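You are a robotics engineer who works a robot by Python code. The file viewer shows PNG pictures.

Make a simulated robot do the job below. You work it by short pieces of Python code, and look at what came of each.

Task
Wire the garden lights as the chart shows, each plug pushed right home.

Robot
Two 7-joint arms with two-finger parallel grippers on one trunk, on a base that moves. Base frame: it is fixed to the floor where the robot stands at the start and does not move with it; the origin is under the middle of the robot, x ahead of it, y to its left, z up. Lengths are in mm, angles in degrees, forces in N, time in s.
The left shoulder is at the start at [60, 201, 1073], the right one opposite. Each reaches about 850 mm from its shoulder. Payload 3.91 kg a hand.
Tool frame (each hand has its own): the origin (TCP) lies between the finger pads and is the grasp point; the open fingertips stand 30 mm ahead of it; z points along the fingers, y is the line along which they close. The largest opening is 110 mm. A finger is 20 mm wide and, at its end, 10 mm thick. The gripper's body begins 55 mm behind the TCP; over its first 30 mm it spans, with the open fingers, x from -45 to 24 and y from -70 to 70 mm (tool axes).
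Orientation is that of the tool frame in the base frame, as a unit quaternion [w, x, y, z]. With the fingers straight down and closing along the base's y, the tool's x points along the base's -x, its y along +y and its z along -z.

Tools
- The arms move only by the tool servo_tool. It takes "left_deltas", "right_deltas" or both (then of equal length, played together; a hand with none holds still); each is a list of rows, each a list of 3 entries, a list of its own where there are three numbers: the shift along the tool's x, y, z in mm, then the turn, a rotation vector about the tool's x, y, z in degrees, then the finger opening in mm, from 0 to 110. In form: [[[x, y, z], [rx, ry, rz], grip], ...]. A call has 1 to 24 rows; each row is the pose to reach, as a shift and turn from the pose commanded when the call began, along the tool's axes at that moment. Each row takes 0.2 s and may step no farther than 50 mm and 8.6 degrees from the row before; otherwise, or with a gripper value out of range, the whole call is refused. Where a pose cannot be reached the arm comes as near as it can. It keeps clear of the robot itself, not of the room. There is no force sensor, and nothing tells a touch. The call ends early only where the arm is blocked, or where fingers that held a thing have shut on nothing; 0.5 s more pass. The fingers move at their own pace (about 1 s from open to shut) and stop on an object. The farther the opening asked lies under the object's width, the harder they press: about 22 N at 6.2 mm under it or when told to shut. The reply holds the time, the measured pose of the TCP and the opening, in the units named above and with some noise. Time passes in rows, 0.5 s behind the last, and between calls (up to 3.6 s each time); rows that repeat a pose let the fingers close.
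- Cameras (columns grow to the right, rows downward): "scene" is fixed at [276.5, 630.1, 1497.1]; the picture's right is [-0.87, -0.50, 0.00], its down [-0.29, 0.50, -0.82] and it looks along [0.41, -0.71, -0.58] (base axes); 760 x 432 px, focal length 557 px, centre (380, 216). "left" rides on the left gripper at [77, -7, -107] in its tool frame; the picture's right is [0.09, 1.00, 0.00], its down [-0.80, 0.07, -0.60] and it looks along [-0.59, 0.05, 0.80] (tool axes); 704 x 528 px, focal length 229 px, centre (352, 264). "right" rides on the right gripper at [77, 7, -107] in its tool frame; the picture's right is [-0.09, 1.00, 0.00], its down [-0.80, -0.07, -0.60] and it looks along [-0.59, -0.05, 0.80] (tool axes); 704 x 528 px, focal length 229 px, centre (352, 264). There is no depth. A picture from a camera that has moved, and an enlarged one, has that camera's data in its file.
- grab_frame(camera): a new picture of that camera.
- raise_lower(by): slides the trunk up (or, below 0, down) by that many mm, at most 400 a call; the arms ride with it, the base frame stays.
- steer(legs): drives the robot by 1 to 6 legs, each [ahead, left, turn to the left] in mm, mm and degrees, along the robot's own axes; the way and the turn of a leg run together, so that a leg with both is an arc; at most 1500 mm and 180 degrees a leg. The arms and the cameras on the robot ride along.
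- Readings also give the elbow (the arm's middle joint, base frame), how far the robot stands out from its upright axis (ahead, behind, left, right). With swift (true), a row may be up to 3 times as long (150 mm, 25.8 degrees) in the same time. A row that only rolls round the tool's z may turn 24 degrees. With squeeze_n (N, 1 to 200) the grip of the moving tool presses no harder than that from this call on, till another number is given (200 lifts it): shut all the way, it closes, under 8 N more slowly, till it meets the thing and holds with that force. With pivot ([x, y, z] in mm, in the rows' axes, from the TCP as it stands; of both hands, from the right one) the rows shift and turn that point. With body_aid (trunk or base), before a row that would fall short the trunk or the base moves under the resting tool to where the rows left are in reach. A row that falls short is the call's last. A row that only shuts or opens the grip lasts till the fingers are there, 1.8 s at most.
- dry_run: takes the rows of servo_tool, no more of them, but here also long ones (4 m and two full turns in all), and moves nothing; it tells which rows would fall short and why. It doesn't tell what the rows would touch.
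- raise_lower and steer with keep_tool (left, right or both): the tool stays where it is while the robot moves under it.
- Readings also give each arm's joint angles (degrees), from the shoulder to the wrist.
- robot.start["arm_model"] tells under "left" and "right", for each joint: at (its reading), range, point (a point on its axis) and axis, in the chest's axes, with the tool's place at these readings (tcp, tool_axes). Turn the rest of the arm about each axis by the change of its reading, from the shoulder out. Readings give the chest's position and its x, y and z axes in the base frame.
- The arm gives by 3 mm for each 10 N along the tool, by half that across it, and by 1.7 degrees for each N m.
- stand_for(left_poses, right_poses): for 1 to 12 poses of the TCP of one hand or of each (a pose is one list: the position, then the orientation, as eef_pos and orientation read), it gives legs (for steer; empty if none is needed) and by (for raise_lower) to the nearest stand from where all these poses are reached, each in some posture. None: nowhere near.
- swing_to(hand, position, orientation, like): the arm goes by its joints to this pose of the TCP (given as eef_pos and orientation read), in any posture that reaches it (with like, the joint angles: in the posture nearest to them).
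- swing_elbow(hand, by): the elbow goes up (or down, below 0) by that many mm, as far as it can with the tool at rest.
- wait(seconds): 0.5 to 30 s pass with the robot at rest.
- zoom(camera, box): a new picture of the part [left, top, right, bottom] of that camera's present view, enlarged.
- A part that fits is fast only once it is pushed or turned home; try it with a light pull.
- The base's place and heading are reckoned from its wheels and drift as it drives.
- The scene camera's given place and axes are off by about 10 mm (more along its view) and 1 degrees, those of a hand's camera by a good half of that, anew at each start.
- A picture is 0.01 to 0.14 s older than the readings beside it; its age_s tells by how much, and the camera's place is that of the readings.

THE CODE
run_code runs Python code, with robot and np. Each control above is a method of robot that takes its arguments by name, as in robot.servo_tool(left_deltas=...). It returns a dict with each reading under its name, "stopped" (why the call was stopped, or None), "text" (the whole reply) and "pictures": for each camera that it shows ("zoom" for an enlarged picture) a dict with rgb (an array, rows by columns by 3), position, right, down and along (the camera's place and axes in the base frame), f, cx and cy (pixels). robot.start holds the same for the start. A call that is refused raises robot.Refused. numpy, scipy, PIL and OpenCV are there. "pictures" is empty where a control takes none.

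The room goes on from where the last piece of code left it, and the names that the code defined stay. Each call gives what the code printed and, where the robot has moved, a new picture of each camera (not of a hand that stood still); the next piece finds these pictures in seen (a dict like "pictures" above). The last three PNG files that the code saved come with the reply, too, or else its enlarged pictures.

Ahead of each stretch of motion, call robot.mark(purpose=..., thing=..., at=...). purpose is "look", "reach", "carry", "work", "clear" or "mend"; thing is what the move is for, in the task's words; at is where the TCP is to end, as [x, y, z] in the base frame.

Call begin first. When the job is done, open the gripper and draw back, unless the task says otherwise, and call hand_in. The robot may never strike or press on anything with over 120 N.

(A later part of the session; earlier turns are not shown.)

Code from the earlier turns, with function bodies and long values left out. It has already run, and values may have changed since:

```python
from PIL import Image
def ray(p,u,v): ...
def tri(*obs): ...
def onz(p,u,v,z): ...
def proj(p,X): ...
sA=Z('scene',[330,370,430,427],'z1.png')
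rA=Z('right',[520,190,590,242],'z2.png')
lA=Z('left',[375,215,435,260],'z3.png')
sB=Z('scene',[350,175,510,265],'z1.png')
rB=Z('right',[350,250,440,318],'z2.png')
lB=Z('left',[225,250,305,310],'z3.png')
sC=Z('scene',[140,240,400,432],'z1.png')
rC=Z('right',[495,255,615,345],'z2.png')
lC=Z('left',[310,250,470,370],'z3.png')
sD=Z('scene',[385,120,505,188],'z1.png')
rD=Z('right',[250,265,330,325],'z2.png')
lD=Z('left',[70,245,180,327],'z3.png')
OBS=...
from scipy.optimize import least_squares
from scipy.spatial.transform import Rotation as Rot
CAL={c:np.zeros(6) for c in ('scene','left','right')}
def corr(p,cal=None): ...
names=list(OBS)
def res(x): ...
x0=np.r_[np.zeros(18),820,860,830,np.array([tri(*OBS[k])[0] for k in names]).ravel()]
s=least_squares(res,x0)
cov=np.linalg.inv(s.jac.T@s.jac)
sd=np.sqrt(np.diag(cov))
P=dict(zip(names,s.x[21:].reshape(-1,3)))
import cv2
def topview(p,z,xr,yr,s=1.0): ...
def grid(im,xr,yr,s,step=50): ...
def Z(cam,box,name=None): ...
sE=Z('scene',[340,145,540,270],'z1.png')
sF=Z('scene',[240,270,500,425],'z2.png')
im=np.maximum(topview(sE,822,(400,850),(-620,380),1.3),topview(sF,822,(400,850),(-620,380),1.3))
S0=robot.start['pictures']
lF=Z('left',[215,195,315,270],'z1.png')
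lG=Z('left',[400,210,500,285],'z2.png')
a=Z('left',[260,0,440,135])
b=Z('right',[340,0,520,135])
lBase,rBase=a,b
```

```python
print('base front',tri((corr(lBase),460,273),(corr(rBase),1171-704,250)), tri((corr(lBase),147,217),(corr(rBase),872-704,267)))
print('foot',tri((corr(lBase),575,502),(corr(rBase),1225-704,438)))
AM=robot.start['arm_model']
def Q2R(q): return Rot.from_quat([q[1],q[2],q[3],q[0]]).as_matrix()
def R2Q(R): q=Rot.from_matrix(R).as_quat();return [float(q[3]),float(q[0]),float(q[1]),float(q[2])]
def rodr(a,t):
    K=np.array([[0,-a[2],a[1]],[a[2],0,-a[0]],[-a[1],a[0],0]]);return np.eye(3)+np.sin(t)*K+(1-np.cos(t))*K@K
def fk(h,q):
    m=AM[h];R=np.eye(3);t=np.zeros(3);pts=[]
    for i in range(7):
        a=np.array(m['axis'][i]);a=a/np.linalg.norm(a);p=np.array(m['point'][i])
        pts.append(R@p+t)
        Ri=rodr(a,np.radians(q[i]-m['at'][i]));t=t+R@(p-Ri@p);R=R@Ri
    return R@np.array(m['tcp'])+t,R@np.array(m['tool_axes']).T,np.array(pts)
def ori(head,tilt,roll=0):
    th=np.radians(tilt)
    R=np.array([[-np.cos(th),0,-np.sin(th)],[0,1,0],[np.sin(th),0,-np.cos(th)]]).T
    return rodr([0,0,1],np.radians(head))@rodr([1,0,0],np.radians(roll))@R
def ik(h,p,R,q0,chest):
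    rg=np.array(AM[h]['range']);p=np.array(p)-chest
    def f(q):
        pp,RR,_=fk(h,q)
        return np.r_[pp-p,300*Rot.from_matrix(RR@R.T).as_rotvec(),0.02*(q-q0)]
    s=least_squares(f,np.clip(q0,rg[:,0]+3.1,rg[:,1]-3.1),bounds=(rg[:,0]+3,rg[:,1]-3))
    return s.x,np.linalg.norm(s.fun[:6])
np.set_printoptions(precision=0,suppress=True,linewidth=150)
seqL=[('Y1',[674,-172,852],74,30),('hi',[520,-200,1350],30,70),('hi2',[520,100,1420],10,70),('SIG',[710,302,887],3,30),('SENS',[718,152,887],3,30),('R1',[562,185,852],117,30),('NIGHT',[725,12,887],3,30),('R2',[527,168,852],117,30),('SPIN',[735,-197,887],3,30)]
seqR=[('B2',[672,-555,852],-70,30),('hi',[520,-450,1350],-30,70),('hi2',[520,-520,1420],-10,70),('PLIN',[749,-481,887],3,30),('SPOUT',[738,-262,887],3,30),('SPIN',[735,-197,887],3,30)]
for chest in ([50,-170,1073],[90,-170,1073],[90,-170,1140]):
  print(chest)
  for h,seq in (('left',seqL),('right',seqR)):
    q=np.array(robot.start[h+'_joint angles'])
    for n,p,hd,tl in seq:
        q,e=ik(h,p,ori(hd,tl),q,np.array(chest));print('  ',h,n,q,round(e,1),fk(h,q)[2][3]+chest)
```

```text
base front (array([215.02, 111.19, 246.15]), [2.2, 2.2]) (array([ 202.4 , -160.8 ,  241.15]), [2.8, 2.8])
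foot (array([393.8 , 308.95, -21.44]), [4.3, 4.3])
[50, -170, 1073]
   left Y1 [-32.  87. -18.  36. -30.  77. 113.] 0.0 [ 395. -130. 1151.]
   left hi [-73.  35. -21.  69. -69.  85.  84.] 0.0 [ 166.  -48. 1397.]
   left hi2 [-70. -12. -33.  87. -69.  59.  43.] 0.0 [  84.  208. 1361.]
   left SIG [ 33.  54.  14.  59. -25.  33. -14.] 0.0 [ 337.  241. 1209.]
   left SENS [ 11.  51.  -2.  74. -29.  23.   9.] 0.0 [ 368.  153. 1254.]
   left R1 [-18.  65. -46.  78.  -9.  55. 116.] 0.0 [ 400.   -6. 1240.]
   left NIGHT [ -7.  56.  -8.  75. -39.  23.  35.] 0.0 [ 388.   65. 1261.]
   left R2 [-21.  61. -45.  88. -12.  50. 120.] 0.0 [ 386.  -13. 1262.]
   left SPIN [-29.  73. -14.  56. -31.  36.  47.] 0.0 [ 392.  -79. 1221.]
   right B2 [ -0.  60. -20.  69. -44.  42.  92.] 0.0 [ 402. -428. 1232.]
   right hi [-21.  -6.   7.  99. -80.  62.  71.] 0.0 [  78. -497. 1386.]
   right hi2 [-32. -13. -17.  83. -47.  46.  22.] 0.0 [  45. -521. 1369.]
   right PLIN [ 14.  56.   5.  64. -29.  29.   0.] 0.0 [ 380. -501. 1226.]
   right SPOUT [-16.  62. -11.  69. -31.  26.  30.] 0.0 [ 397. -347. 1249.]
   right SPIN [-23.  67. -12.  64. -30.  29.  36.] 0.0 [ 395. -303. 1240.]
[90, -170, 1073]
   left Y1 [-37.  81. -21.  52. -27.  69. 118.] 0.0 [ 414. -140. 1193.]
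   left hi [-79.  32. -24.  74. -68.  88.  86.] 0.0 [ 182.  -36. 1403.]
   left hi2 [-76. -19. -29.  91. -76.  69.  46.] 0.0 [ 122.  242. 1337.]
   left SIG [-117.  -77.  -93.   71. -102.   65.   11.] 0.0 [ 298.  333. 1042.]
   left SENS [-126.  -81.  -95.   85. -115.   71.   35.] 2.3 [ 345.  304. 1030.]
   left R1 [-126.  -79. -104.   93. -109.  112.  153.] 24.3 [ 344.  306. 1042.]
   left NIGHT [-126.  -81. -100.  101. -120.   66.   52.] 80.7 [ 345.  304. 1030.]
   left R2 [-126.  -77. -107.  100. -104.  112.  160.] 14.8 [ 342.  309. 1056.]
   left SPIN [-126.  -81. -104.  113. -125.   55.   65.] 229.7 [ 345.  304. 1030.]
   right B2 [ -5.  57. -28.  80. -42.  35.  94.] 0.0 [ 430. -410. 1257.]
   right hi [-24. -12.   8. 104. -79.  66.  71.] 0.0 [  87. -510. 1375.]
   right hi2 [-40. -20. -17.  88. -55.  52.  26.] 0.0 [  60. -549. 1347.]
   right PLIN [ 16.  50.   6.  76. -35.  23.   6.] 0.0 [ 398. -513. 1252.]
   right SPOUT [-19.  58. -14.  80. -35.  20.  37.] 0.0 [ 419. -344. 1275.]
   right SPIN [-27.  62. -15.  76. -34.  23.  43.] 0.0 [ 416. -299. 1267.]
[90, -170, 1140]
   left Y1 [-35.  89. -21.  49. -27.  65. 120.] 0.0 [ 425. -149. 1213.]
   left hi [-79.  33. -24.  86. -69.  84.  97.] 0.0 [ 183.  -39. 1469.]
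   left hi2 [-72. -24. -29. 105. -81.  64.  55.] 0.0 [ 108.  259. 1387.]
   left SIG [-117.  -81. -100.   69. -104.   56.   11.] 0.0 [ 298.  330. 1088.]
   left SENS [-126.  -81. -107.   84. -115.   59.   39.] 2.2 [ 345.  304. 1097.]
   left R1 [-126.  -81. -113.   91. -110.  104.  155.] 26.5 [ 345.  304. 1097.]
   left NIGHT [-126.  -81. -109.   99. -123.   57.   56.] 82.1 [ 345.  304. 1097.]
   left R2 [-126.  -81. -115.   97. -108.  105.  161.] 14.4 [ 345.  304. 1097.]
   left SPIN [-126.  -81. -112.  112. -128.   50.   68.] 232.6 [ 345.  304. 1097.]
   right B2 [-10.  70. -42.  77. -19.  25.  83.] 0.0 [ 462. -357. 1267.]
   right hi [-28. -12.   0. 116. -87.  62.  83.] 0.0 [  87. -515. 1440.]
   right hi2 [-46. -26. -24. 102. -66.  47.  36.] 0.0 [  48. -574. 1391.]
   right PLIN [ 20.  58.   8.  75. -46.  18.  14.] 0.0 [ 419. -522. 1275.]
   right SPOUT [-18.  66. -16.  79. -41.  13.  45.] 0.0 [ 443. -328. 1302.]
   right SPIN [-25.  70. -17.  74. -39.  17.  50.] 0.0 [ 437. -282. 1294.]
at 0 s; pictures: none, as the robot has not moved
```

```python
import time
from scipy.interpolate import splprep,splev
def pv(pts): pts=np.array(pts,float);return np.c_[850-pts[:,1]/1.3,380-pts[:,0]/1.3]
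Yc=pv([(746,231),(760,250),(780,263),(805,265),(840,258),(880,244),(920,230),(955,221),(985,220),(1015,229),(1033,248),(1037,268),(1025,283),(1000,287),(960,284),(920,282),(880,285),(840,294),(800,304),(765,308),(740,303),(729,292),(728,280)])
Bc=pv([(1188,186),(1160,180),(1120,177),(1080,178),(1040,183),(1000,191),(960,203),(925,218),(902,236),(892,258),(897,282),(915,293),(935,287),(965,269),(1000,247),(1035,229),(1075,217),(1115,214),(1150,217),(1180,224),(1205,234)])
def resamp(c,n):
    t,u=splprep(c.T,s=0);d=np.array(splev(np.linspace(0,1,2000),t)).T
    s=np.r_[0,np.cumsum(np.linalg.norm(np.diff(d,axis=0),axis=1))]
    return np.c_[np.interp(np.linspace(0,s[-1],n),s,d[:,0]),np.interp(np.linspace(0,s[-1],n),s,d[:,1])],s[-1]
def mk(c,overs,d0,d1,n=31):
    q,L=resamp(c,n);z=np.full(n,2.0)
    for o in pv(overs): z+=5.5*np.exp(-(np.linalg.norm(q-o,axis=1)/16)**2)
    q=np.c_[q,z];q[0,2]=q[-1,2]=9
    d0=np.array(d0);d1=np.array(d1)
    return np.vstack([q[0]+36*d0,q[0]+12*d0,q,q[-1]+12*d1,q[-1]+36*d1]),L
dy=[.27,.96,0];db=[.35,-.94,0]
Y0,LY=mk(Yc,[(903,236),(942,283)],dy,dy);B0,LB=mk(Bc,[(897,283),(1022,235)],db,db)
print(LY,LB)
def sim(paths,T,EI=4e-5,mu=0.6,muc=0.5,mp=0.015,dt=6e-4,nshot=8):
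    X=np.vstack([Y0,B0])/1000;n=len(Y0);N=2*n;V=np.zeros_like(X)
    m=np.full(N,0.02*0.0175)
    for i in (0,1,n-2,n-1,n,n+1,N-2,N-1): m[i]=mp/2
    wgt=m.copy();m=np.maximum(m,0.0012);w=1/m
    rad=np.full(N,.002);rad[[0,1,n-2,n-1,n,n+1,N-2,N-1]]=.0095
    S=np.array([i for i in range(N-1) if i!=n-1]);L0=np.linalg.norm(X[S+1]-X[S],axis=1);sr=np.minimum(rad[S],rad[S+1])
    Bi=np.array([i for i in range(1,N-1) if i not in(n-1,n)])
    kb=np.full(len(Bi),EI/0.0175**3);kb[np.isin(Bi,[1,n-2,n+1,N-2])]=200
    I,J=np.triu_indices(len(S),1);ok=(S[J]-S[I]>2)|((S[I]<n)&(S[J]>=n));I,J=I[ok],J[ok]
    ends={'Y1':[0,1,2],'Y2':[n-1,n-2,n-3],'B1':[n,n+1,n+2],'B2':[N-1,N-2,N-3]}
    X0=X.copy()
    for k in paths:w[ends[k]]=0
    shots=[];ns=int(T/dt)
    for st in range(ns):
        t=st*dt
        F=np.zeros_like(X);F[:,2]=-9.81*wgt
        e1=X[Bi]-X[Bi-1];e2=X[Bi+1]-X[Bi];e1/=np.linalg.norm(e1,axis=1)[:,None];e2/=np.linalg.norm(e2,axis=1)[:,None]
        c=(e1*e2).sum(1)[:,None];fa=-(e2-c*e1)*(kb*.0175)[:,None];fb=(e1-c*e2)*(kb*.0175)[:,None];g=2/(1.05+c)
        F[Bi-1]+=fa*g;F[Bi+1]+=fb*g;F[Bi]-=(fa+fb)*g
        V=(V+dt*F*w[:,None])*(1-1.5*dt);Pn=X+dt*V
        for k,pa in paths.items():
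            pa=np.array(pa,float);d=np.array([np.interp(t,pa[:,0],pa[:,j]) for j in(1,2,3)])/1000
            Pn[ends[k]]=X0[ends[k]]+d
        for par in (0,1,0,1):
            s_=S[par::2];d=Pn[s_+1]-Pn[s_];l=np.linalg.norm(d,axis=1);cr=d*((l-L0[par::2])/l/(w[s_]+w[s_+1]+1e-9))[:,None]
            Pn[s_]+=cr*w[s_,None];Pn[s_+1]-=cr*w[s_+1,None]
        if st%10==0:
            M=(Pn[S]+Pn[S+1])/2;k_=np.linalg.norm(M[I]-M[J],axis=1)<.028+sr[I]+sr[J];ci,cj=I[k_],J[k_]
        if len(ci):
            a,b=S[ci],S[cj];d1=Pn[a+1]-Pn[a];d2=Pn[b+1]-Pn[b];r=Pn[a]-Pn[b]
            A=(d1*d1).sum(1);E=(d2*d2).sum(1);Ff=(d2*r).sum(1);C=(d1*r).sum(1);Bb=(d1*d2).sum(1)
            s1=np.clip((Bb*Ff-C*E)/(A*E-Bb*Bb+1e-16),0,1);t1=np.clip((Bb*s1+Ff)/E,0,1);s1=np.clip((Bb*t1-C)/A,0,1)
            dv=r+d1*s1[:,None]-d2*t1[:,None];dl=np.linalg.norm(dv,axis=1);pen=sr[ci]+sr[cj]-dl
            for k_ in np.where(pen>0)[0]:
                idx=[a[k_],a[k_]+1,b[k_],b[k_]+1];co=np.array([1-s1[k_],s1[k_],t1[k_]-1,-t1[k_]]);nn=dv[k_]/dl[k_]
                pe=sr[ci[k_]]+sr[cj[k_]]-(co@Pn[idx])@nn
                if pe<=0: continue
                pe=min(pe,3e-4);rel=co@(Pn[idx]-X[idx]);rt=rel-nn*(rel@nn);lt=np.linalg.norm(rt)+1e-12
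                cr=nn*pe-rt*min(1,muc*pe/lt);Pn[idx]+=np.outer(co*w[idx]/((co*co*w[idx]).sum()+1e-9),cr)
        pe=np.maximum(rad-Pn[:,2],0)*(w>0);Pn[:,2]+=pe;d=Pn[:,:2]-X[:,:2];l=np.linalg.norm(d,axis=1)+1e-12
        Pn[:,:2]-=d*np.minimum(1,mu*pe/l)[:,None]
        V=(Pn-X)/dt;X=Pn
        if (st+1)%(ns//nshot)==0:shots.append(X*1000)
    return shots
def draw(shots,s=.28):
    n=len(Y0);out=[]
    for X in shots:
        im=np.full((300,240,3),255,np.uint8)
        for oz,ax in((190,2),(410,0)):
            uv=np.c_[(150-X[:,1])*s,oz-X[:,ax]*s].astype(int)
            for i in range(2*n-1):
                if i!=n-1:cv2.line(im,tuple(map(int,uv[i])),tuple(map(int,uv[i+1])),(220,170,0) if i<n else (0,60,255),4 if i in(0,n-2,n,2*n-2) else 1,cv2.LINE_AA)
        im[:,0]=0;im[0]=0;out.append(im)
    return np.hstack(out)
t=time.time()
two={'Y1':[(0,0,0,0),(1,-30,-20,110),(2,-60,-40,200),(5,-130,-20,520),(8,-130,150,600),(10,-130,150,600)],'B2':[(0,0,0,0),(1,0,0,0),(2,-40,60,120),(5,-130,50,520),(8,-130,-20,600),(10,-130,-20,600)]}
sh=sim(two,9.6);print(time.time()-t)
Image.fromarray(draw(sh)).save('z1.png')
```

```text
519.9092296348263 524.9316967367924
7.239313840866089
at 0 s; pictures: z1.png
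```

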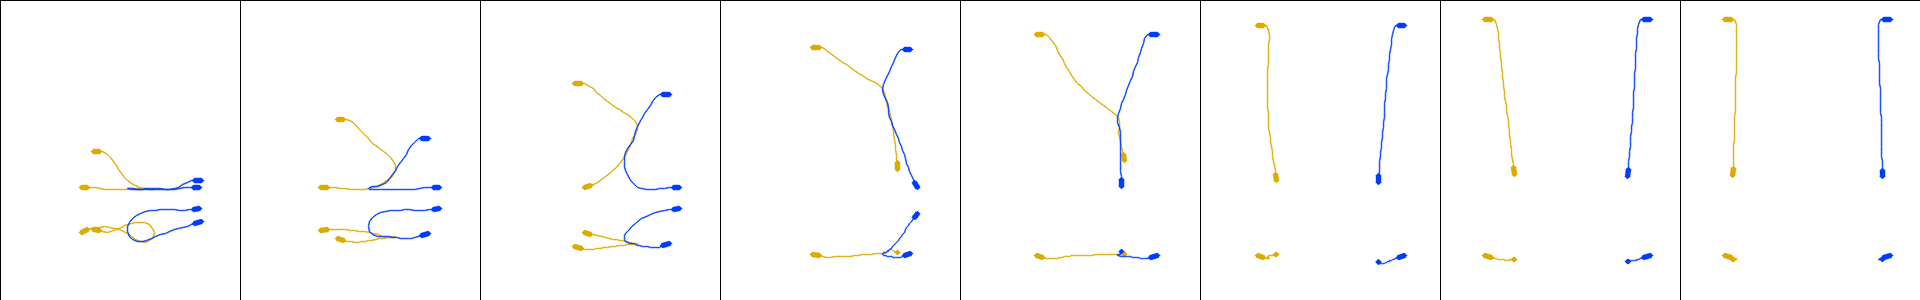

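```python
one={'Y1':[(0,0,0,0),(1,-30,-40,110),(5,-100,-180,480),(8,-130,-100,650),(10,-130,50,650)]}
rows=[]
for pa,kw in [(two,dict(EI=1e-5,muc=1.0,mu=1.0)),(two,dict(EI=2e-4,muc=1.0,mu=1.0)),(two,dict(EI=4e-5,muc=1.0,mu=1.0,mp=.005)),(one,dict()),(one,dict(EI=1e-5,muc=1.0,mu=1.0)),(one,dict(EI=2e-4,muc=1.0,mu=1.0))]:
    rows.append(draw(sim(pa,9.6,**kw)))
Image.fromarray(np.vstack(rows[:3])).save('z1.png');Image.fromarray(np.vstack(rows[3:])).save('z2.png')
```

```text
at 0 s; pictures: z1.png, z2.png
```

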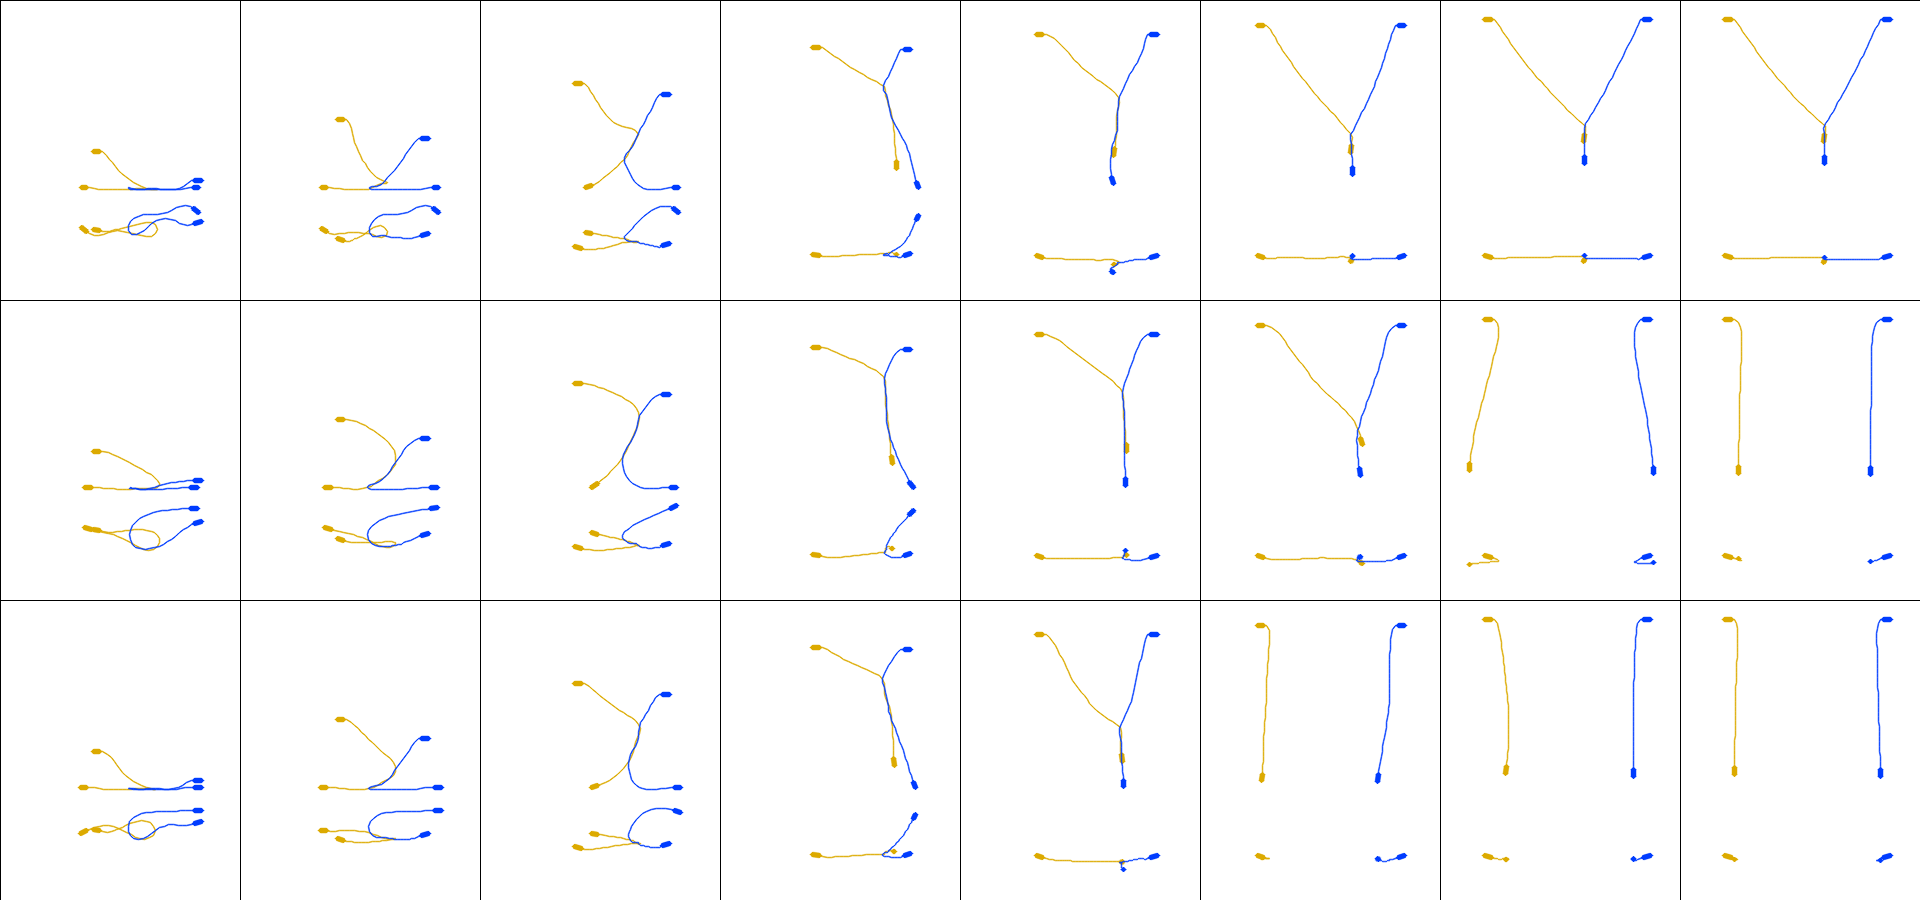

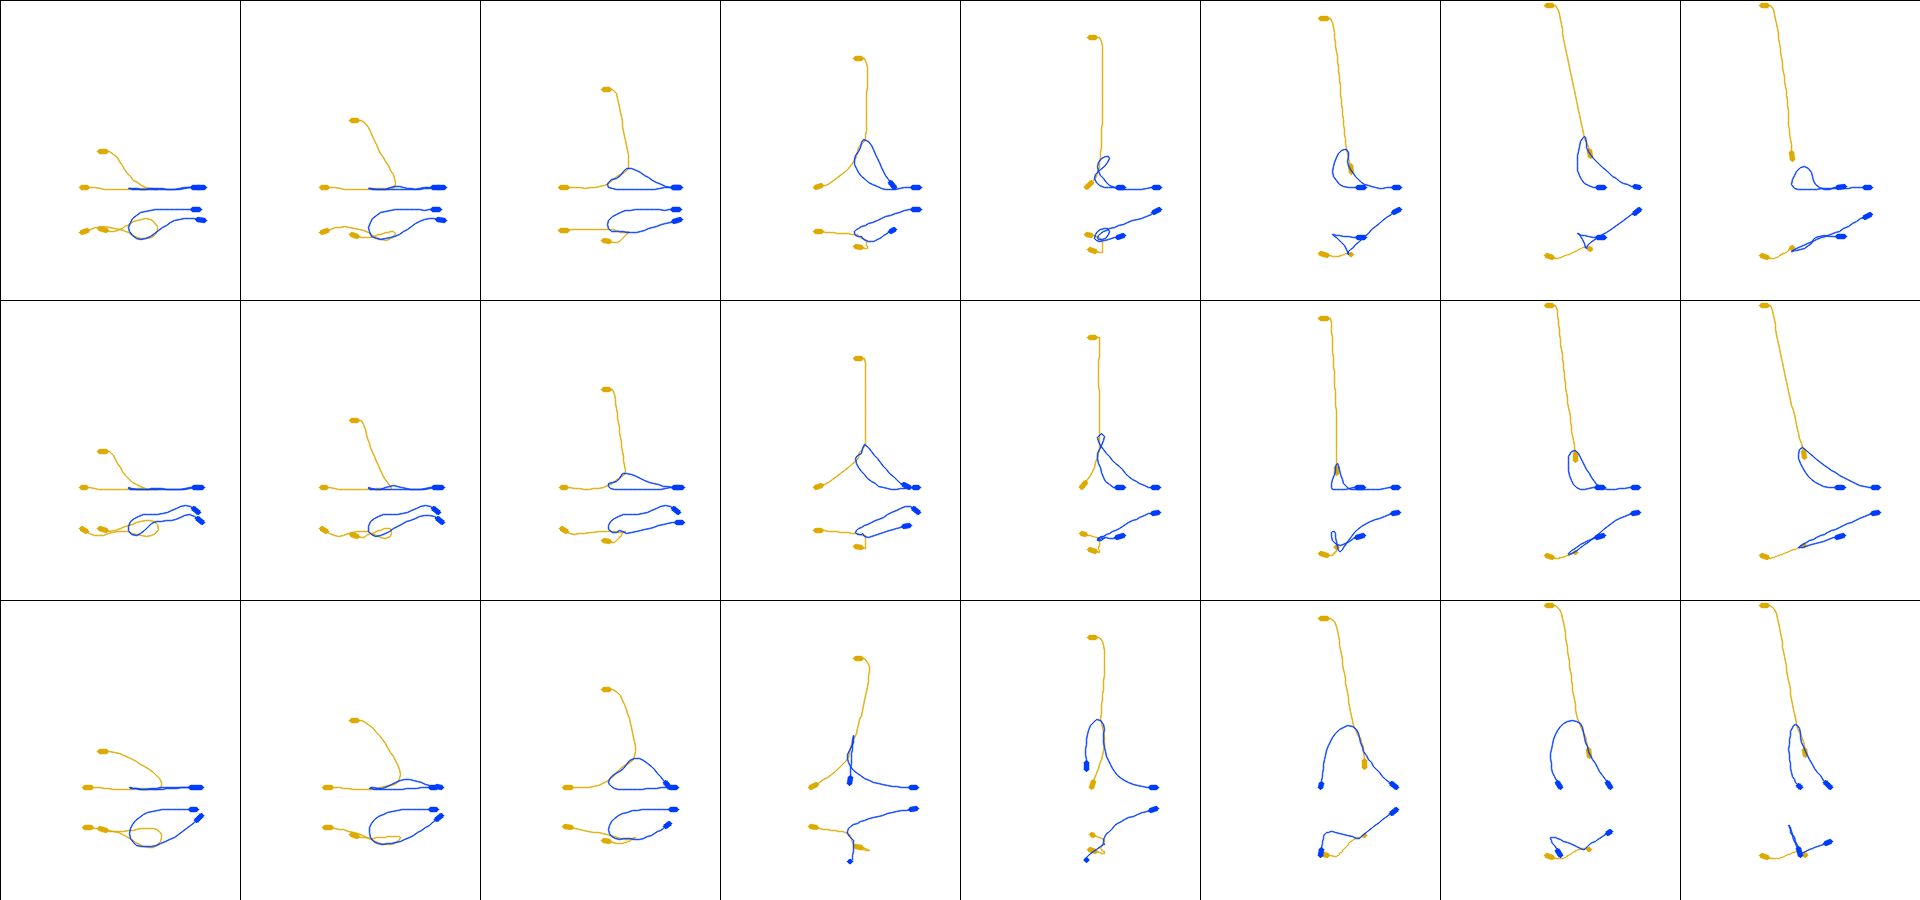

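```python
np.set_printoptions(precision=4,suppress=True,linewidth=150)
for i in range(3):
    r=robot.grab_frame(camera='left');p=r['pictures']['left'];print(list(r.keys()),p['position'],p['along'],p['right'],p['age_s'])
print(r['text'])
print(robot.start['left_orientation'],robot.start['left_eef_pos'])
for h in('left','right'):
    R=Q2R(robot.start[h+'_orientation']);p=S0[h]
    print(R.T@(p['position']-robot.start[h+'_eef_pos']),R.T@p['right'],R.T@p['down'],R.T@p['along'])
rF=Z('right',[215,215,315,290],'z1.png')
rG=Z('right',[400,205,500,280],'z2.png')
sG=Z('scene',[300,40,520,240],'z3.png')
```

```text
['stopped', 'text', 'taken', 'pictures'] [ 298.3   32.2 1273.7] [ 0.5925  0.0517 -0.8039] [-0.0872  0.9962 -0.0002] 0.03
['stopped', 'text', 'taken', 'pictures'] [ 298.3   32.2 1273.7] [ 0.5925  0.0517 -0.8039] [-0.0872  0.9962 -0.0002] 0.03
['stopped', 'text', 'taken', 'pictures'] [ 298.3   32.2 1273.7] [ 0.5925  0.0517 -0.8039] [-0.0872  0.9962 -0.0002] 0.03
taken
[-0.001, 0.0, 1.0, -0.001] [375.1, 37.9, 1168.4]
[  77.0104   -5.9104 -105.1346] [ 0.0872  0.9962 -0.0016] [-0.7996  0.0691 -0.5965] [-0.5941  0.0533  0.8026]
[  77.3842    8.0678 -106.4842] [-0.0912  0.9958  0.0011] [-0.8011 -0.0727 -0.5941] [-0.5916 -0.0551  0.8043]
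at 0 s; pictures: z1.png, z2.png, z3.png
```

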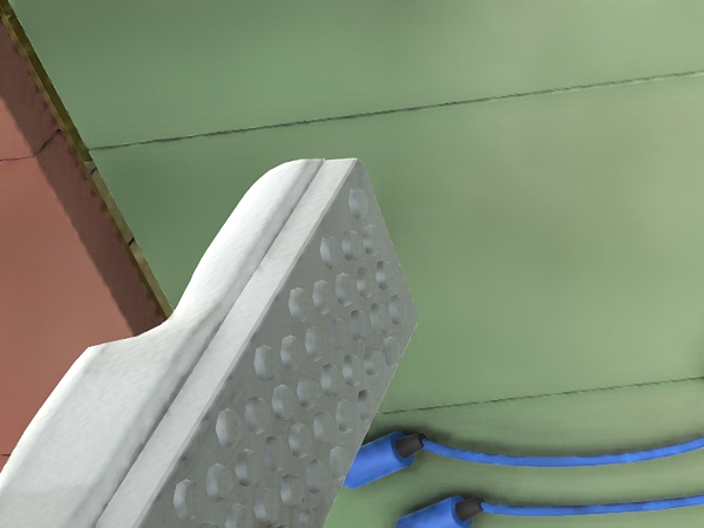

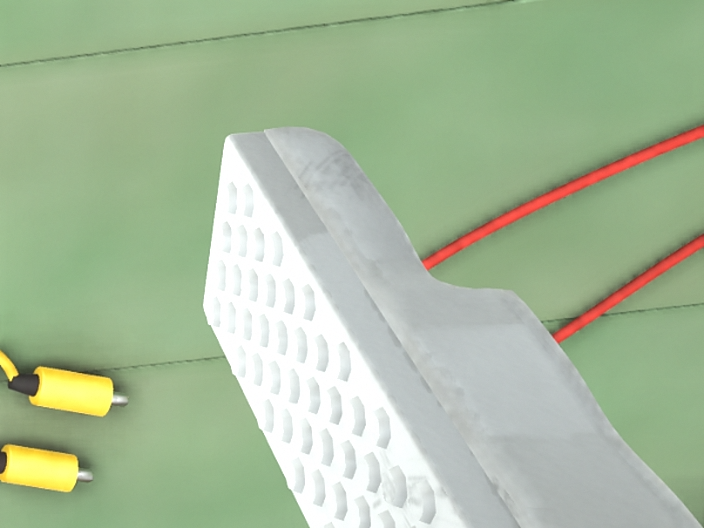

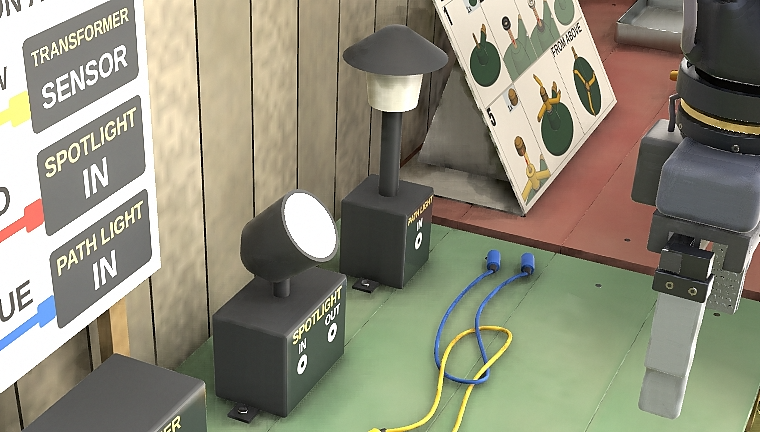

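```python
def mount(h):
    a=np.radians(36.5);R=np.array([[0,1,0],[-np.cos(a),0,-np.sin(a)],[-np.sin(a),0,np.cos(a)]]).T
    Rz=rodr([0,0,1],np.radians(-5 if h=='left' else 5));return Rz@np.array([77.3,0,-107.]),Rz@R
def toolof(p):
    t,Rm=mount(p['cam']);Rc=np.array([p['right'],p['down'],p['along']]).T;U,_,Vt=np.linalg.svd(Rc);R=U@Vt@Rm.T
    return p['position']-R@t,R
def intool(p):
    t,Rm=mount(p['cam']);return dict(position=t,right=Rm[:,0],down=Rm[:,1],along=Rm[:,2],f=p['f'],cx=p['cx'],cy=p['cy'],cam=p['cam'])
FING=[(lF,343,153,1,-1,110),(lF,370,343,-1,-1,110),(lG,274,152,1,1,110),(lG,212,328,-1,1,110),
      (rF,359,158,1,-1,110),(rF,418,325,-1,-1,110),(rG,227,134,1,1,110),(rG,203,312,-1,1,110)]
np.set_printoptions(precision=2,suppress=True,linewidth=150)
for p,u,v,sx,sy,wd in FING:
    print(p['cam'],onz(intool(p),u,v,30),onz(corr(intool(p)),u,v,30))
for h in('left','right'):print(toolof(S0[h]))
# lamps
def onx(p,u,v,x):
    o,d=ray(p,u,v);return o+d*(x-o[0])/d[0]
def ony(p,u,v,y):
    o,d=ray(p,u,v);return o+d*(y-o[1])/d[1]
g=corr(sG)
print('spot rim',ony(g,309,225,-228),ony(g,323,261,-228),ony(g,295,190,-228),'hood',ony(g,395,58,-478),ony(g,445,68,-478), 'box top',ony(g,283,332,-165))
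```

```text
left [  8.93 -58.09  30.  ] [  8.6  -56.28  30.  ]
left [-11.54 -58.3   30.  ] [-11.13 -56.34  30.  ]
left [ 8.24 58.16 30.  ] [ 8.58 56.13 30.  ]
left [-12.33  58.17  30.  ] [-11.21  56.17  30.  ]
right [  3.77 -58.95  30.  ] [  4.92 -59.94  30.  ]
right [-16.38 -59.01  30.  ] [-15.72 -60.08  30.  ]
right [ 4.1  53.54 30.  ] [ 5.29 54.76 30.  ]
right [-15.79  53.52  30.  ] [-15.05  54.75  30.  ]
(array([ 375.3 ,   38.92, 1166.7 ]), array([[-1., -0., -0.],
       [-0.,  1., -0.],
       [ 0., -0., -1.]]))
(array([ 341.99, -285.09, 1221.02]), array([[-1.,  0., -0.],
       [ 0.,  1.,  0.],
       [ 0.,  0., -1.]]))
spot rim [ 774.69 -228.    996.42] [ 759.72 -228.    963.13] [ 789.32 -228.   1027.98] hood [ 815.75 -478.   1069.85] [ 758.44 -478.   1069.49] box top [ 765.63 -165.    917.89]
at 0 s; pictures: none, as the robot has not moved
```

```python
EPOCH=0;BOFF={0:np.zeros(3)}
def corr(p,cal=None,boff=None):
    cal=CAL if cal is None else cal;boff=BOFF if boff is None else boff
    c=cal[p['cam']]
    if '_R' not in p:
        R=np.array([p['right'],p['down'],p['along']],float).T;U,_,Vt=np.linalg.svd(R);p['_R']=U@Vt
    R=p['_R'];R2=R@Rot.from_rotvec(np.radians(c[3:])).as_matrix();pos=np.array(p['position'])+R@c[:3]
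    if p.get('ep') is not None and p['ep']!=EPOCH:
        b=boff[p['ep']];Rb=rodr([0,0,1],np.radians(b[2]));pos=Rb@pos+[b[0],b[1],0];R2=Rb@R2
    return dict(position=pos,right=R2[:,0],down=R2[:,1],along=R2[:,2],f=p['f'],cx=p['cx'],cy=p['cy'],cam=p['cam'])
for p in (rA,rB,rC,rD,lA,lB,lC,lD):p['ep']=0
def BA(show=True):
    global P,ZT,ZS,ZP,FG
    names=list(OBS)
    poses={}
    for k in names:
        for p,u,v in OBS[k]:
            if p['cam']!='scene':poses.setdefault(tuple(p['position']),len(poses))
    NP=len(poses);o0=27+3*NP
    def res(x):
        cal={c:x[6*i:6*i+6] for i,c in enumerate(CAL)};boff={0:x[24:27]}
        zt,zs,zp=x[18:21];fg=x[21:24];dp=x[27:o0].reshape(-1,3);P=dict(zip(names,x[o0:].reshape(-1,3)))
        r=list(cal['scene']/[7,7,12,.7,.7,.7])+list(cal['left']/[4,4,6,.45,.45,.45])+list(cal['right']/[4,4,6,.45,.45,.45])
        r+=list((fg-[10,.8,30])/[.3,.6,.4])+list(boff[0]/[6,6,.6])+list(dp.ravel()/.4)
        for p,u,v,sx,sy,wd in FING:
            if '_t' not in p:p['_t']=intool(p)
            o,d=ray(corr(p['_t'],cal),u,v);X=np.array([sx*fg[0],sy*(wd/2+fg[1]),fg[2]])-o;r+=list((X-d*(X@d))/.25)
        ch={}
        for k in names:
            for p,u,v in OBS[k]:
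                if id(p) not in ch:
                    q=corr(p,cal,boff)
                    if p['cam']!='scene':q['position']=q['position']+dp[poses[tuple(p['position'])]]
                    ch[id(p)]=q
                o,d=ray(ch[id(p)],u,v);X=P[k]-o;dist=X@d
                s=(0.1+dist/2500) if k.isupper() else (0.4+dist/1000)
                r+=list((X-d*dist)/s)
            if k[-3:] in('_bl','_br'): r.append((P[k][2]-zt)/1.0)
            if k in('SIG','SENS','ALW','NIGHT','SPIN','SPOUT','PLIN'): r.append((P[k][2]-zs)/0.2)
            if 'tip' in k or 'tail' in k: r.append((P[k][2]-zp)/0.5)
        return np.array(r)
    x0=np.r_[np.concatenate(list(CAL.values())),820,865,828,10,1,30,BOFF[0],np.zeros(3*NP),np.array([tri(*[(corr(p),u,v) for p,u,v in OBS[k]])[0] for k in names]).ravel()]
    s=least_squares(res,x0,method='lm');sd=np.sqrt(np.diag(np.linalg.inv(s.jac.T@s.jac)))
    print('cost',s.cost,len(s.fun))
    for i,c in enumerate(CAL): CAL[c]=s.x[6*i:6*i+6].copy();print(c,CAL[c],sd[6*i:6*i+6])
    ZT,ZS,ZP=s.x[18:21];FG=s.x[21:24];BOFF[0]=s.x[24:27];print('z',s.x[18:21],sd[18:21],'fg',FG,'boff',BOFF[0],'dp max',np.abs(s.x[27:o0]).max())
    P=dict(zip(names,s.x[o0:].reshape(-1,3)))
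    if show:
        for i,k in enumerate(names):
            if '_' not in k:print(k,P[k],sd[o0+3*i:o0+3+3*i],tri(*[(corr(p),u,v) for p,u,v in OBS[k]])[1])
BA()
```

```text
cost 11.93364105082852 278
scene [-0.61 -4.29  1.65  0.73  0.29 -0.1 ] [4.11 3.81 4.5  0.2  0.2  0.26]
left [-0.09 -0.33  5.28  0.64  0.13 -0.18] [0.37 0.8  1.48 0.28 0.12 0.08]
right [ 2.71 -6.34 -2.82 -0.44 -0.19  0.1 ] [0.33 0.73 1.55 0.24 0.1  0.08]
z [821.3  863.89 826.26] [3.6  3.32 3.2 ] fg [ 9.9   0.9  29.96] boff [-0.  0.  0.] dp max 0.0321841347476627
R1tip [546.05 211.06 826.32] [2.29 2.02 3.22] [0.4, 0.5, 0.1]
R2tip [511.42 193.73 826.29] [2.13 1.91 3.21] [0.3, 0.4, 0.2]
R1tail [567.29 168.94 826.22] [2.37 1.81 3.22] [0.2, 0.1, 0.3]
R2tail [532.22 151.31 826.19] [2.21 1.69 3.22] [0.3, 0.3, 0.1]
Y1tip [ 678.39 -141.39  826.29] [2.93 1.01 3.22] [0.2, 0.2, 0.3]
Y2tip [ 641.49 -130.56  826.26] [2.72 0.98 3.21] [0.2, 0.2, 0.3]
Y1tail [ 665.77 -186.95  826.2 ] [2.96 1.19 3.23] [0.6, 0.6]
Y2tail [ 628.33 -175.89  826.23] [2.76 1.16 3.23] [0.8, 0.8]
B1tail [ 698.42 -520.44  826.32] [3.26 2.28 3.24] [1.0, 0.5, 0.7]
B2tail [ 661.62 -534.45  826.3 ] [3.06 2.34 3.24] [0.5, 0.3, 0.4]
SPIN [ 760.26 -195.19  863.91] [3.14 0.88 3.32] [0.0, 0.0]
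SPOUT [ 763.16 -259.32  863.89] [3.18 0.96 3.32] [0.1, 0.1]
PLIN [ 773.28 -477.53  863.87] [3.33 1.9  3.33] [0.1, 0.2, 0.2]
SIG [736.97 303.1  863.87] [3.11 2.61 3.33] [0.0, 0.2, 0.2]
SENS [744.23 153.02 863.91] [3.06 1.88 3.33] [0.2, 0.2]
at 0 s; pictures: none, as the robot has not moved
```

```python
from scipy.interpolate import PchipInterpolator, CubicSpline
LAST=robot.start
def Z(cam,box,name=None):
    r=robot.zoom(camera=cam,box=[int(round(b)) for b in box])
    p=r['pictures']['zoom'];p['cam']=cam
    if cam!='scene':p['ep']=EPOCH
    if name: Image.fromarray(p['rgb']).save(name)
    return p
def G(cam):
    p=robot.grab_frame(camera=cam)['pictures'][cam];p['cam']=cam
    if cam!='scene':p['ep']=EPOCH
    return p
def ZP_(cam,X,w,name=None):
    g=G(cam);u,v=proj(corr(g),X);H,W=g['rgb'].shape[:2];hh=w*H/W
    u=np.clip(u,w/2,W-w/2);v=np.clip(v,hh/2,H-hh/2)
    return Z(cam,[u-w/2,v-hh/2,u+w/2,v+hh/2],name)
def pose(h): return toolof(G(h))
def htr(R):
    y=R[:,1];hd=np.degrees(np.arctan2(-y[0],y[1]));ro=np.degrees(np.arcsin(y[2]))
    z=(rodr([0,0,1],np.radians(hd))@rodr([1,0,0],np.radians(ro))).T@R[:,2]
    return np.array([hd,np.degrees(np.arctan2(z[0],-z[2])),ro])
def rep(r):
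    global LAST;LAST=r
    print('t',r.get('clock'),'stopped:',r['stopped'],'chest',r.get('chest position'))
    for h in('left','right'):
        p,R=pose(h);print(h,np.array(r[h+'_eef_pos']),'cam-derived',p,htr(R),'w',r[h+'_gripper_width'],'q',r[h+'_joint angles'])
robot.mark(purpose='reach',thing='yellow plug',at=[669,-172,852])
r=robot.steer(legs=[[70,-170,0]]);EPOCH=1
rep(r);print(r['text'])
```

```text
t 1.9 stopped: None chest [74.2, -179.4, 1072.2]
left [ 447.4 -140.6 1168.4] cam-derived [ 448.04 -140.26 1168.04] [ 0.08 -0.14  0.16] w 109.9 q [-33.2, 18.7, 7.8, 88.8, -17.5, 86.4, 44.1]
right [ 414.5 -466.  1221.9] cam-derived [ 415.59 -464.53 1222.29] [-0.04 -0.22  0.14] w 109.8 q [13.3, -4.9, 19.8, 89.9, -18.3, 96.7, 4.6]
clock: 1.9
left_eef_pos: [447.4, -140.6, 1168.4]
left_orientation: [-0.001, 0.0, 1.0, 0.0]
left_gripper_width: 109.9
left_joint angles: [-33.2, 18.7, 7.8, 88.8, -17.5, 86.4, 44.1]
left_elbow: [224.1, 77.3, 1393.6]
right_eef_pos: [414.5, -466.0, 1221.9]
right_orientation: [-0.001, -0.001, 1.0, 0.001]
right_gripper_width: 109.8
right_joint angles: [13.3, -4.9, 19.8, 89.9, -18.3, 96.7, 4.6]
right_elbow: [103.5, -489.9, 1393.0]
trunk travel left (down, up): [-517.0, 73.0]
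robot x, y, heading: [72.0, -177.3, -0.2]
stands out: [429.0, 287.0, 328.0, 374.0]
chest position: [74.2, -179.4, 1072.2]
chest axes: [[1.0, 0.0001, -0.0013], [-0.0001, 1.0, 0.0008], [0.0013, -0.0008, 1.0]]
at 2 s; pictures: scene, right, left
```

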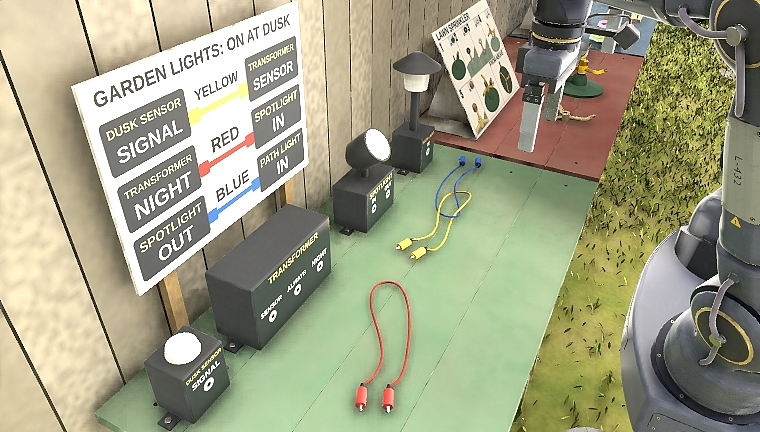

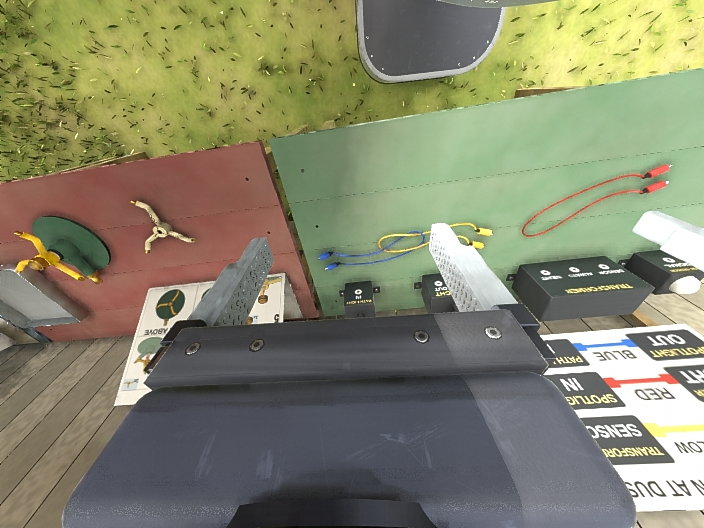

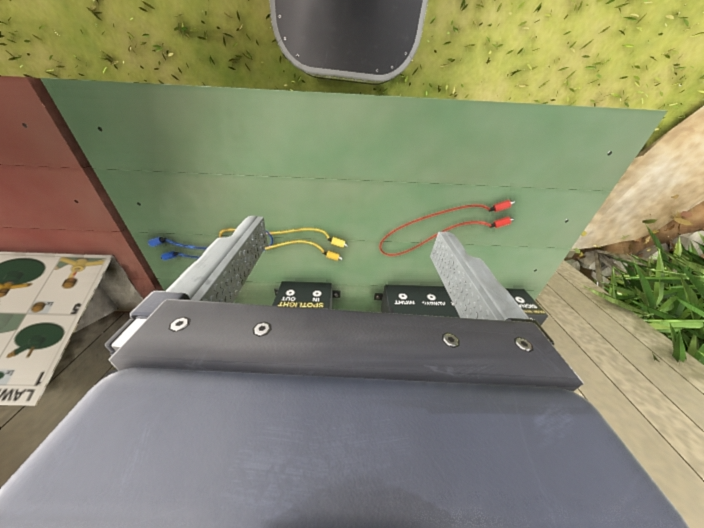

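```python
HD=2.7
def nrm(): return np.array([np.cos(np.radians(HD)),np.sin(np.radians(HD)),0]),np.array([-np.sin(np.radians(HD)),np.cos(np.radians(HD)),0])
def projN(q,X):
    D=np.asarray(X)-q['position'];zz=D@q['along'];return np.stack([q['cx']+q['f']*(D@q['right'])/zz,q['cy']+q['f']*(D@q['down'])/zz],-1)
def faceview(p,X,half=22,s=8):
    n,l=nrm();a=(np.arange(2*half*s)+.5)/s-half;A,B=np.meshgrid(a,a)
    uv=projN(corr(p),X-A[...,None]*l-B[...,None]*np.array([0,0,1.]))-0.5
    return cv2.remap(np.ascontiguousarray(p['rgb']),uv[...,0].astype('f4'),uv[...,1].astype('f4'),cv2.INTER_CUBIC)
def ring(p,X,half=22,s=8):
    im=faceview(p,X,half,s);g=cv2.GaussianBlur(im.min(2),(0,0),1.5)
    th=(np.percentile(g,95)+np.percentile(g,30))/2;cs,_=cv2.findContours((g>th).astype('u1'),cv2.RETR_EXTERNAL,cv2.CHAIN_APPROX_NONE)
    best=None
    for c in cs:
        c=c[:,0].astype(float)
        if len(c)<150:continue
        so=np.linalg.lstsq(np.c_[2*c,np.ones(len(c))],(c**2).sum(1),rcond=None)[0];r=np.sqrt(so[2]+so[:2]@so[:2]);e=np.std(np.linalg.norm(c-so[:2],axis=1))/s
        if 7<r/s<12 and (best is None or e<best[2]):best=(so[:2],r/s,e)
    if best is None:return None,im
    n,l=nrm();a=(best[0]+.5)/s-half;Xn=X-a[0]*l-[0,0,a[1]]
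    cv2.circle(im,tuple(int(round(v)) for v in best[0]),int(best[1]*s),(255,0,0),1)
    return (proj(corr(p),Xn),best[1],best[2],Xn),im
P['ALW']=P['SENS']-70*nrm()[1];P['NIGHT']=P['SENS']-140*nrm()[1]
SOCK=['SIG','SENS','ALW','NIGHT','SPIN','SPOUT','PLIN']
def seesock(cam,keys=SOCK,add=True):
    ims=[]
    for k in keys:
        g=corr(G(cam));d=(P[k]-g['position'])@g['along'];u,v=proj(g,P[k])
        if d<20 or not(5<u<g['cx']*2-5 and 5<v<g['cy']*2-5):ims.append(np.zeros((176,176,3),'u1'));continue
        p=ZP_(cam,P[k],max(110,g['f']*70/d));o,im=ring(p,P[k]);ims.append(cv2.resize(im,(176,176),interpolation=cv2.INTER_AREA))
        if o:
            print(cam,k,'r %.2f e %.2f'%o[1:3],o[3])
            if o[2]<.25 and add:OBS.setdefault(k,[]).append((p,*o[0]))
    return np.hstack(ims)
for k in SOCK:
    if k in OBS:OBS[k]=[o for o in OBS[k] if o[0]['cam']!='scene']
Image.fromarray(np.vstack([seesock(c) for c in('scene','left','right')])).save('z1.png')
lH=Z('left',[290,215,380,282],'z2.png');rH=Z('right',[300,230,390,297],'z3.png')
```

```text
scene SIG r 9.56 e 0.06 [736.98 302.81 863.94]
scene SENS r 9.61 e 0.05 [744.25 152.59 863.59]
scene ALW r 9.62 e 0.06 [747.56  82.28 863.52]
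scene NIGHT r 9.65 e 0.06 [750.87  12.12 863.46]
scene SPIN r 9.68 e 0.13 [ 760.28 -195.5   863.7 ]
scene SPOUT r 9.64 e 0.10 [ 763.16 -259.38  863.79]
scene PLIN r 9.54 e 0.12 [ 773.26 -477.08  863.88]
left SIG r 9.70 e 0.07 [736.85 305.48 864.26]
left ALW r 9.68 e 0.05 [747.48  84.04 864.25]
left NIGHT r 9.69 e 0.05 [750.8   13.71 864.26]
left SPIN r 9.64 e 0.06 [ 760.24 -194.72  864.71]
left SPOUT r 9.62 e 0.05 [ 763.13 -258.72  864.87]
right SIG r 9.58 e 0.05 [736.95 303.49 864.65]
right SENS r 9.71 e 0.06 [744.2  153.5  864.73]
right ALW r 9.65 e 0.06 [747.52  83.12 864.81]
right NIGHT r 9.63 e 0.06 [750.83  12.99 864.91]
right SPIN r 7.08 e 1.41 [ 760.98 -210.48  856.73]
right SPOUT r 9.60 e 0.07 [ 763.17 -259.59  865.59]
right PLIN r 9.56 e 0.05 [ 773.27 -477.32  866.02]
at 2 s; pictures: z1.png, z2.png, z3.png
```

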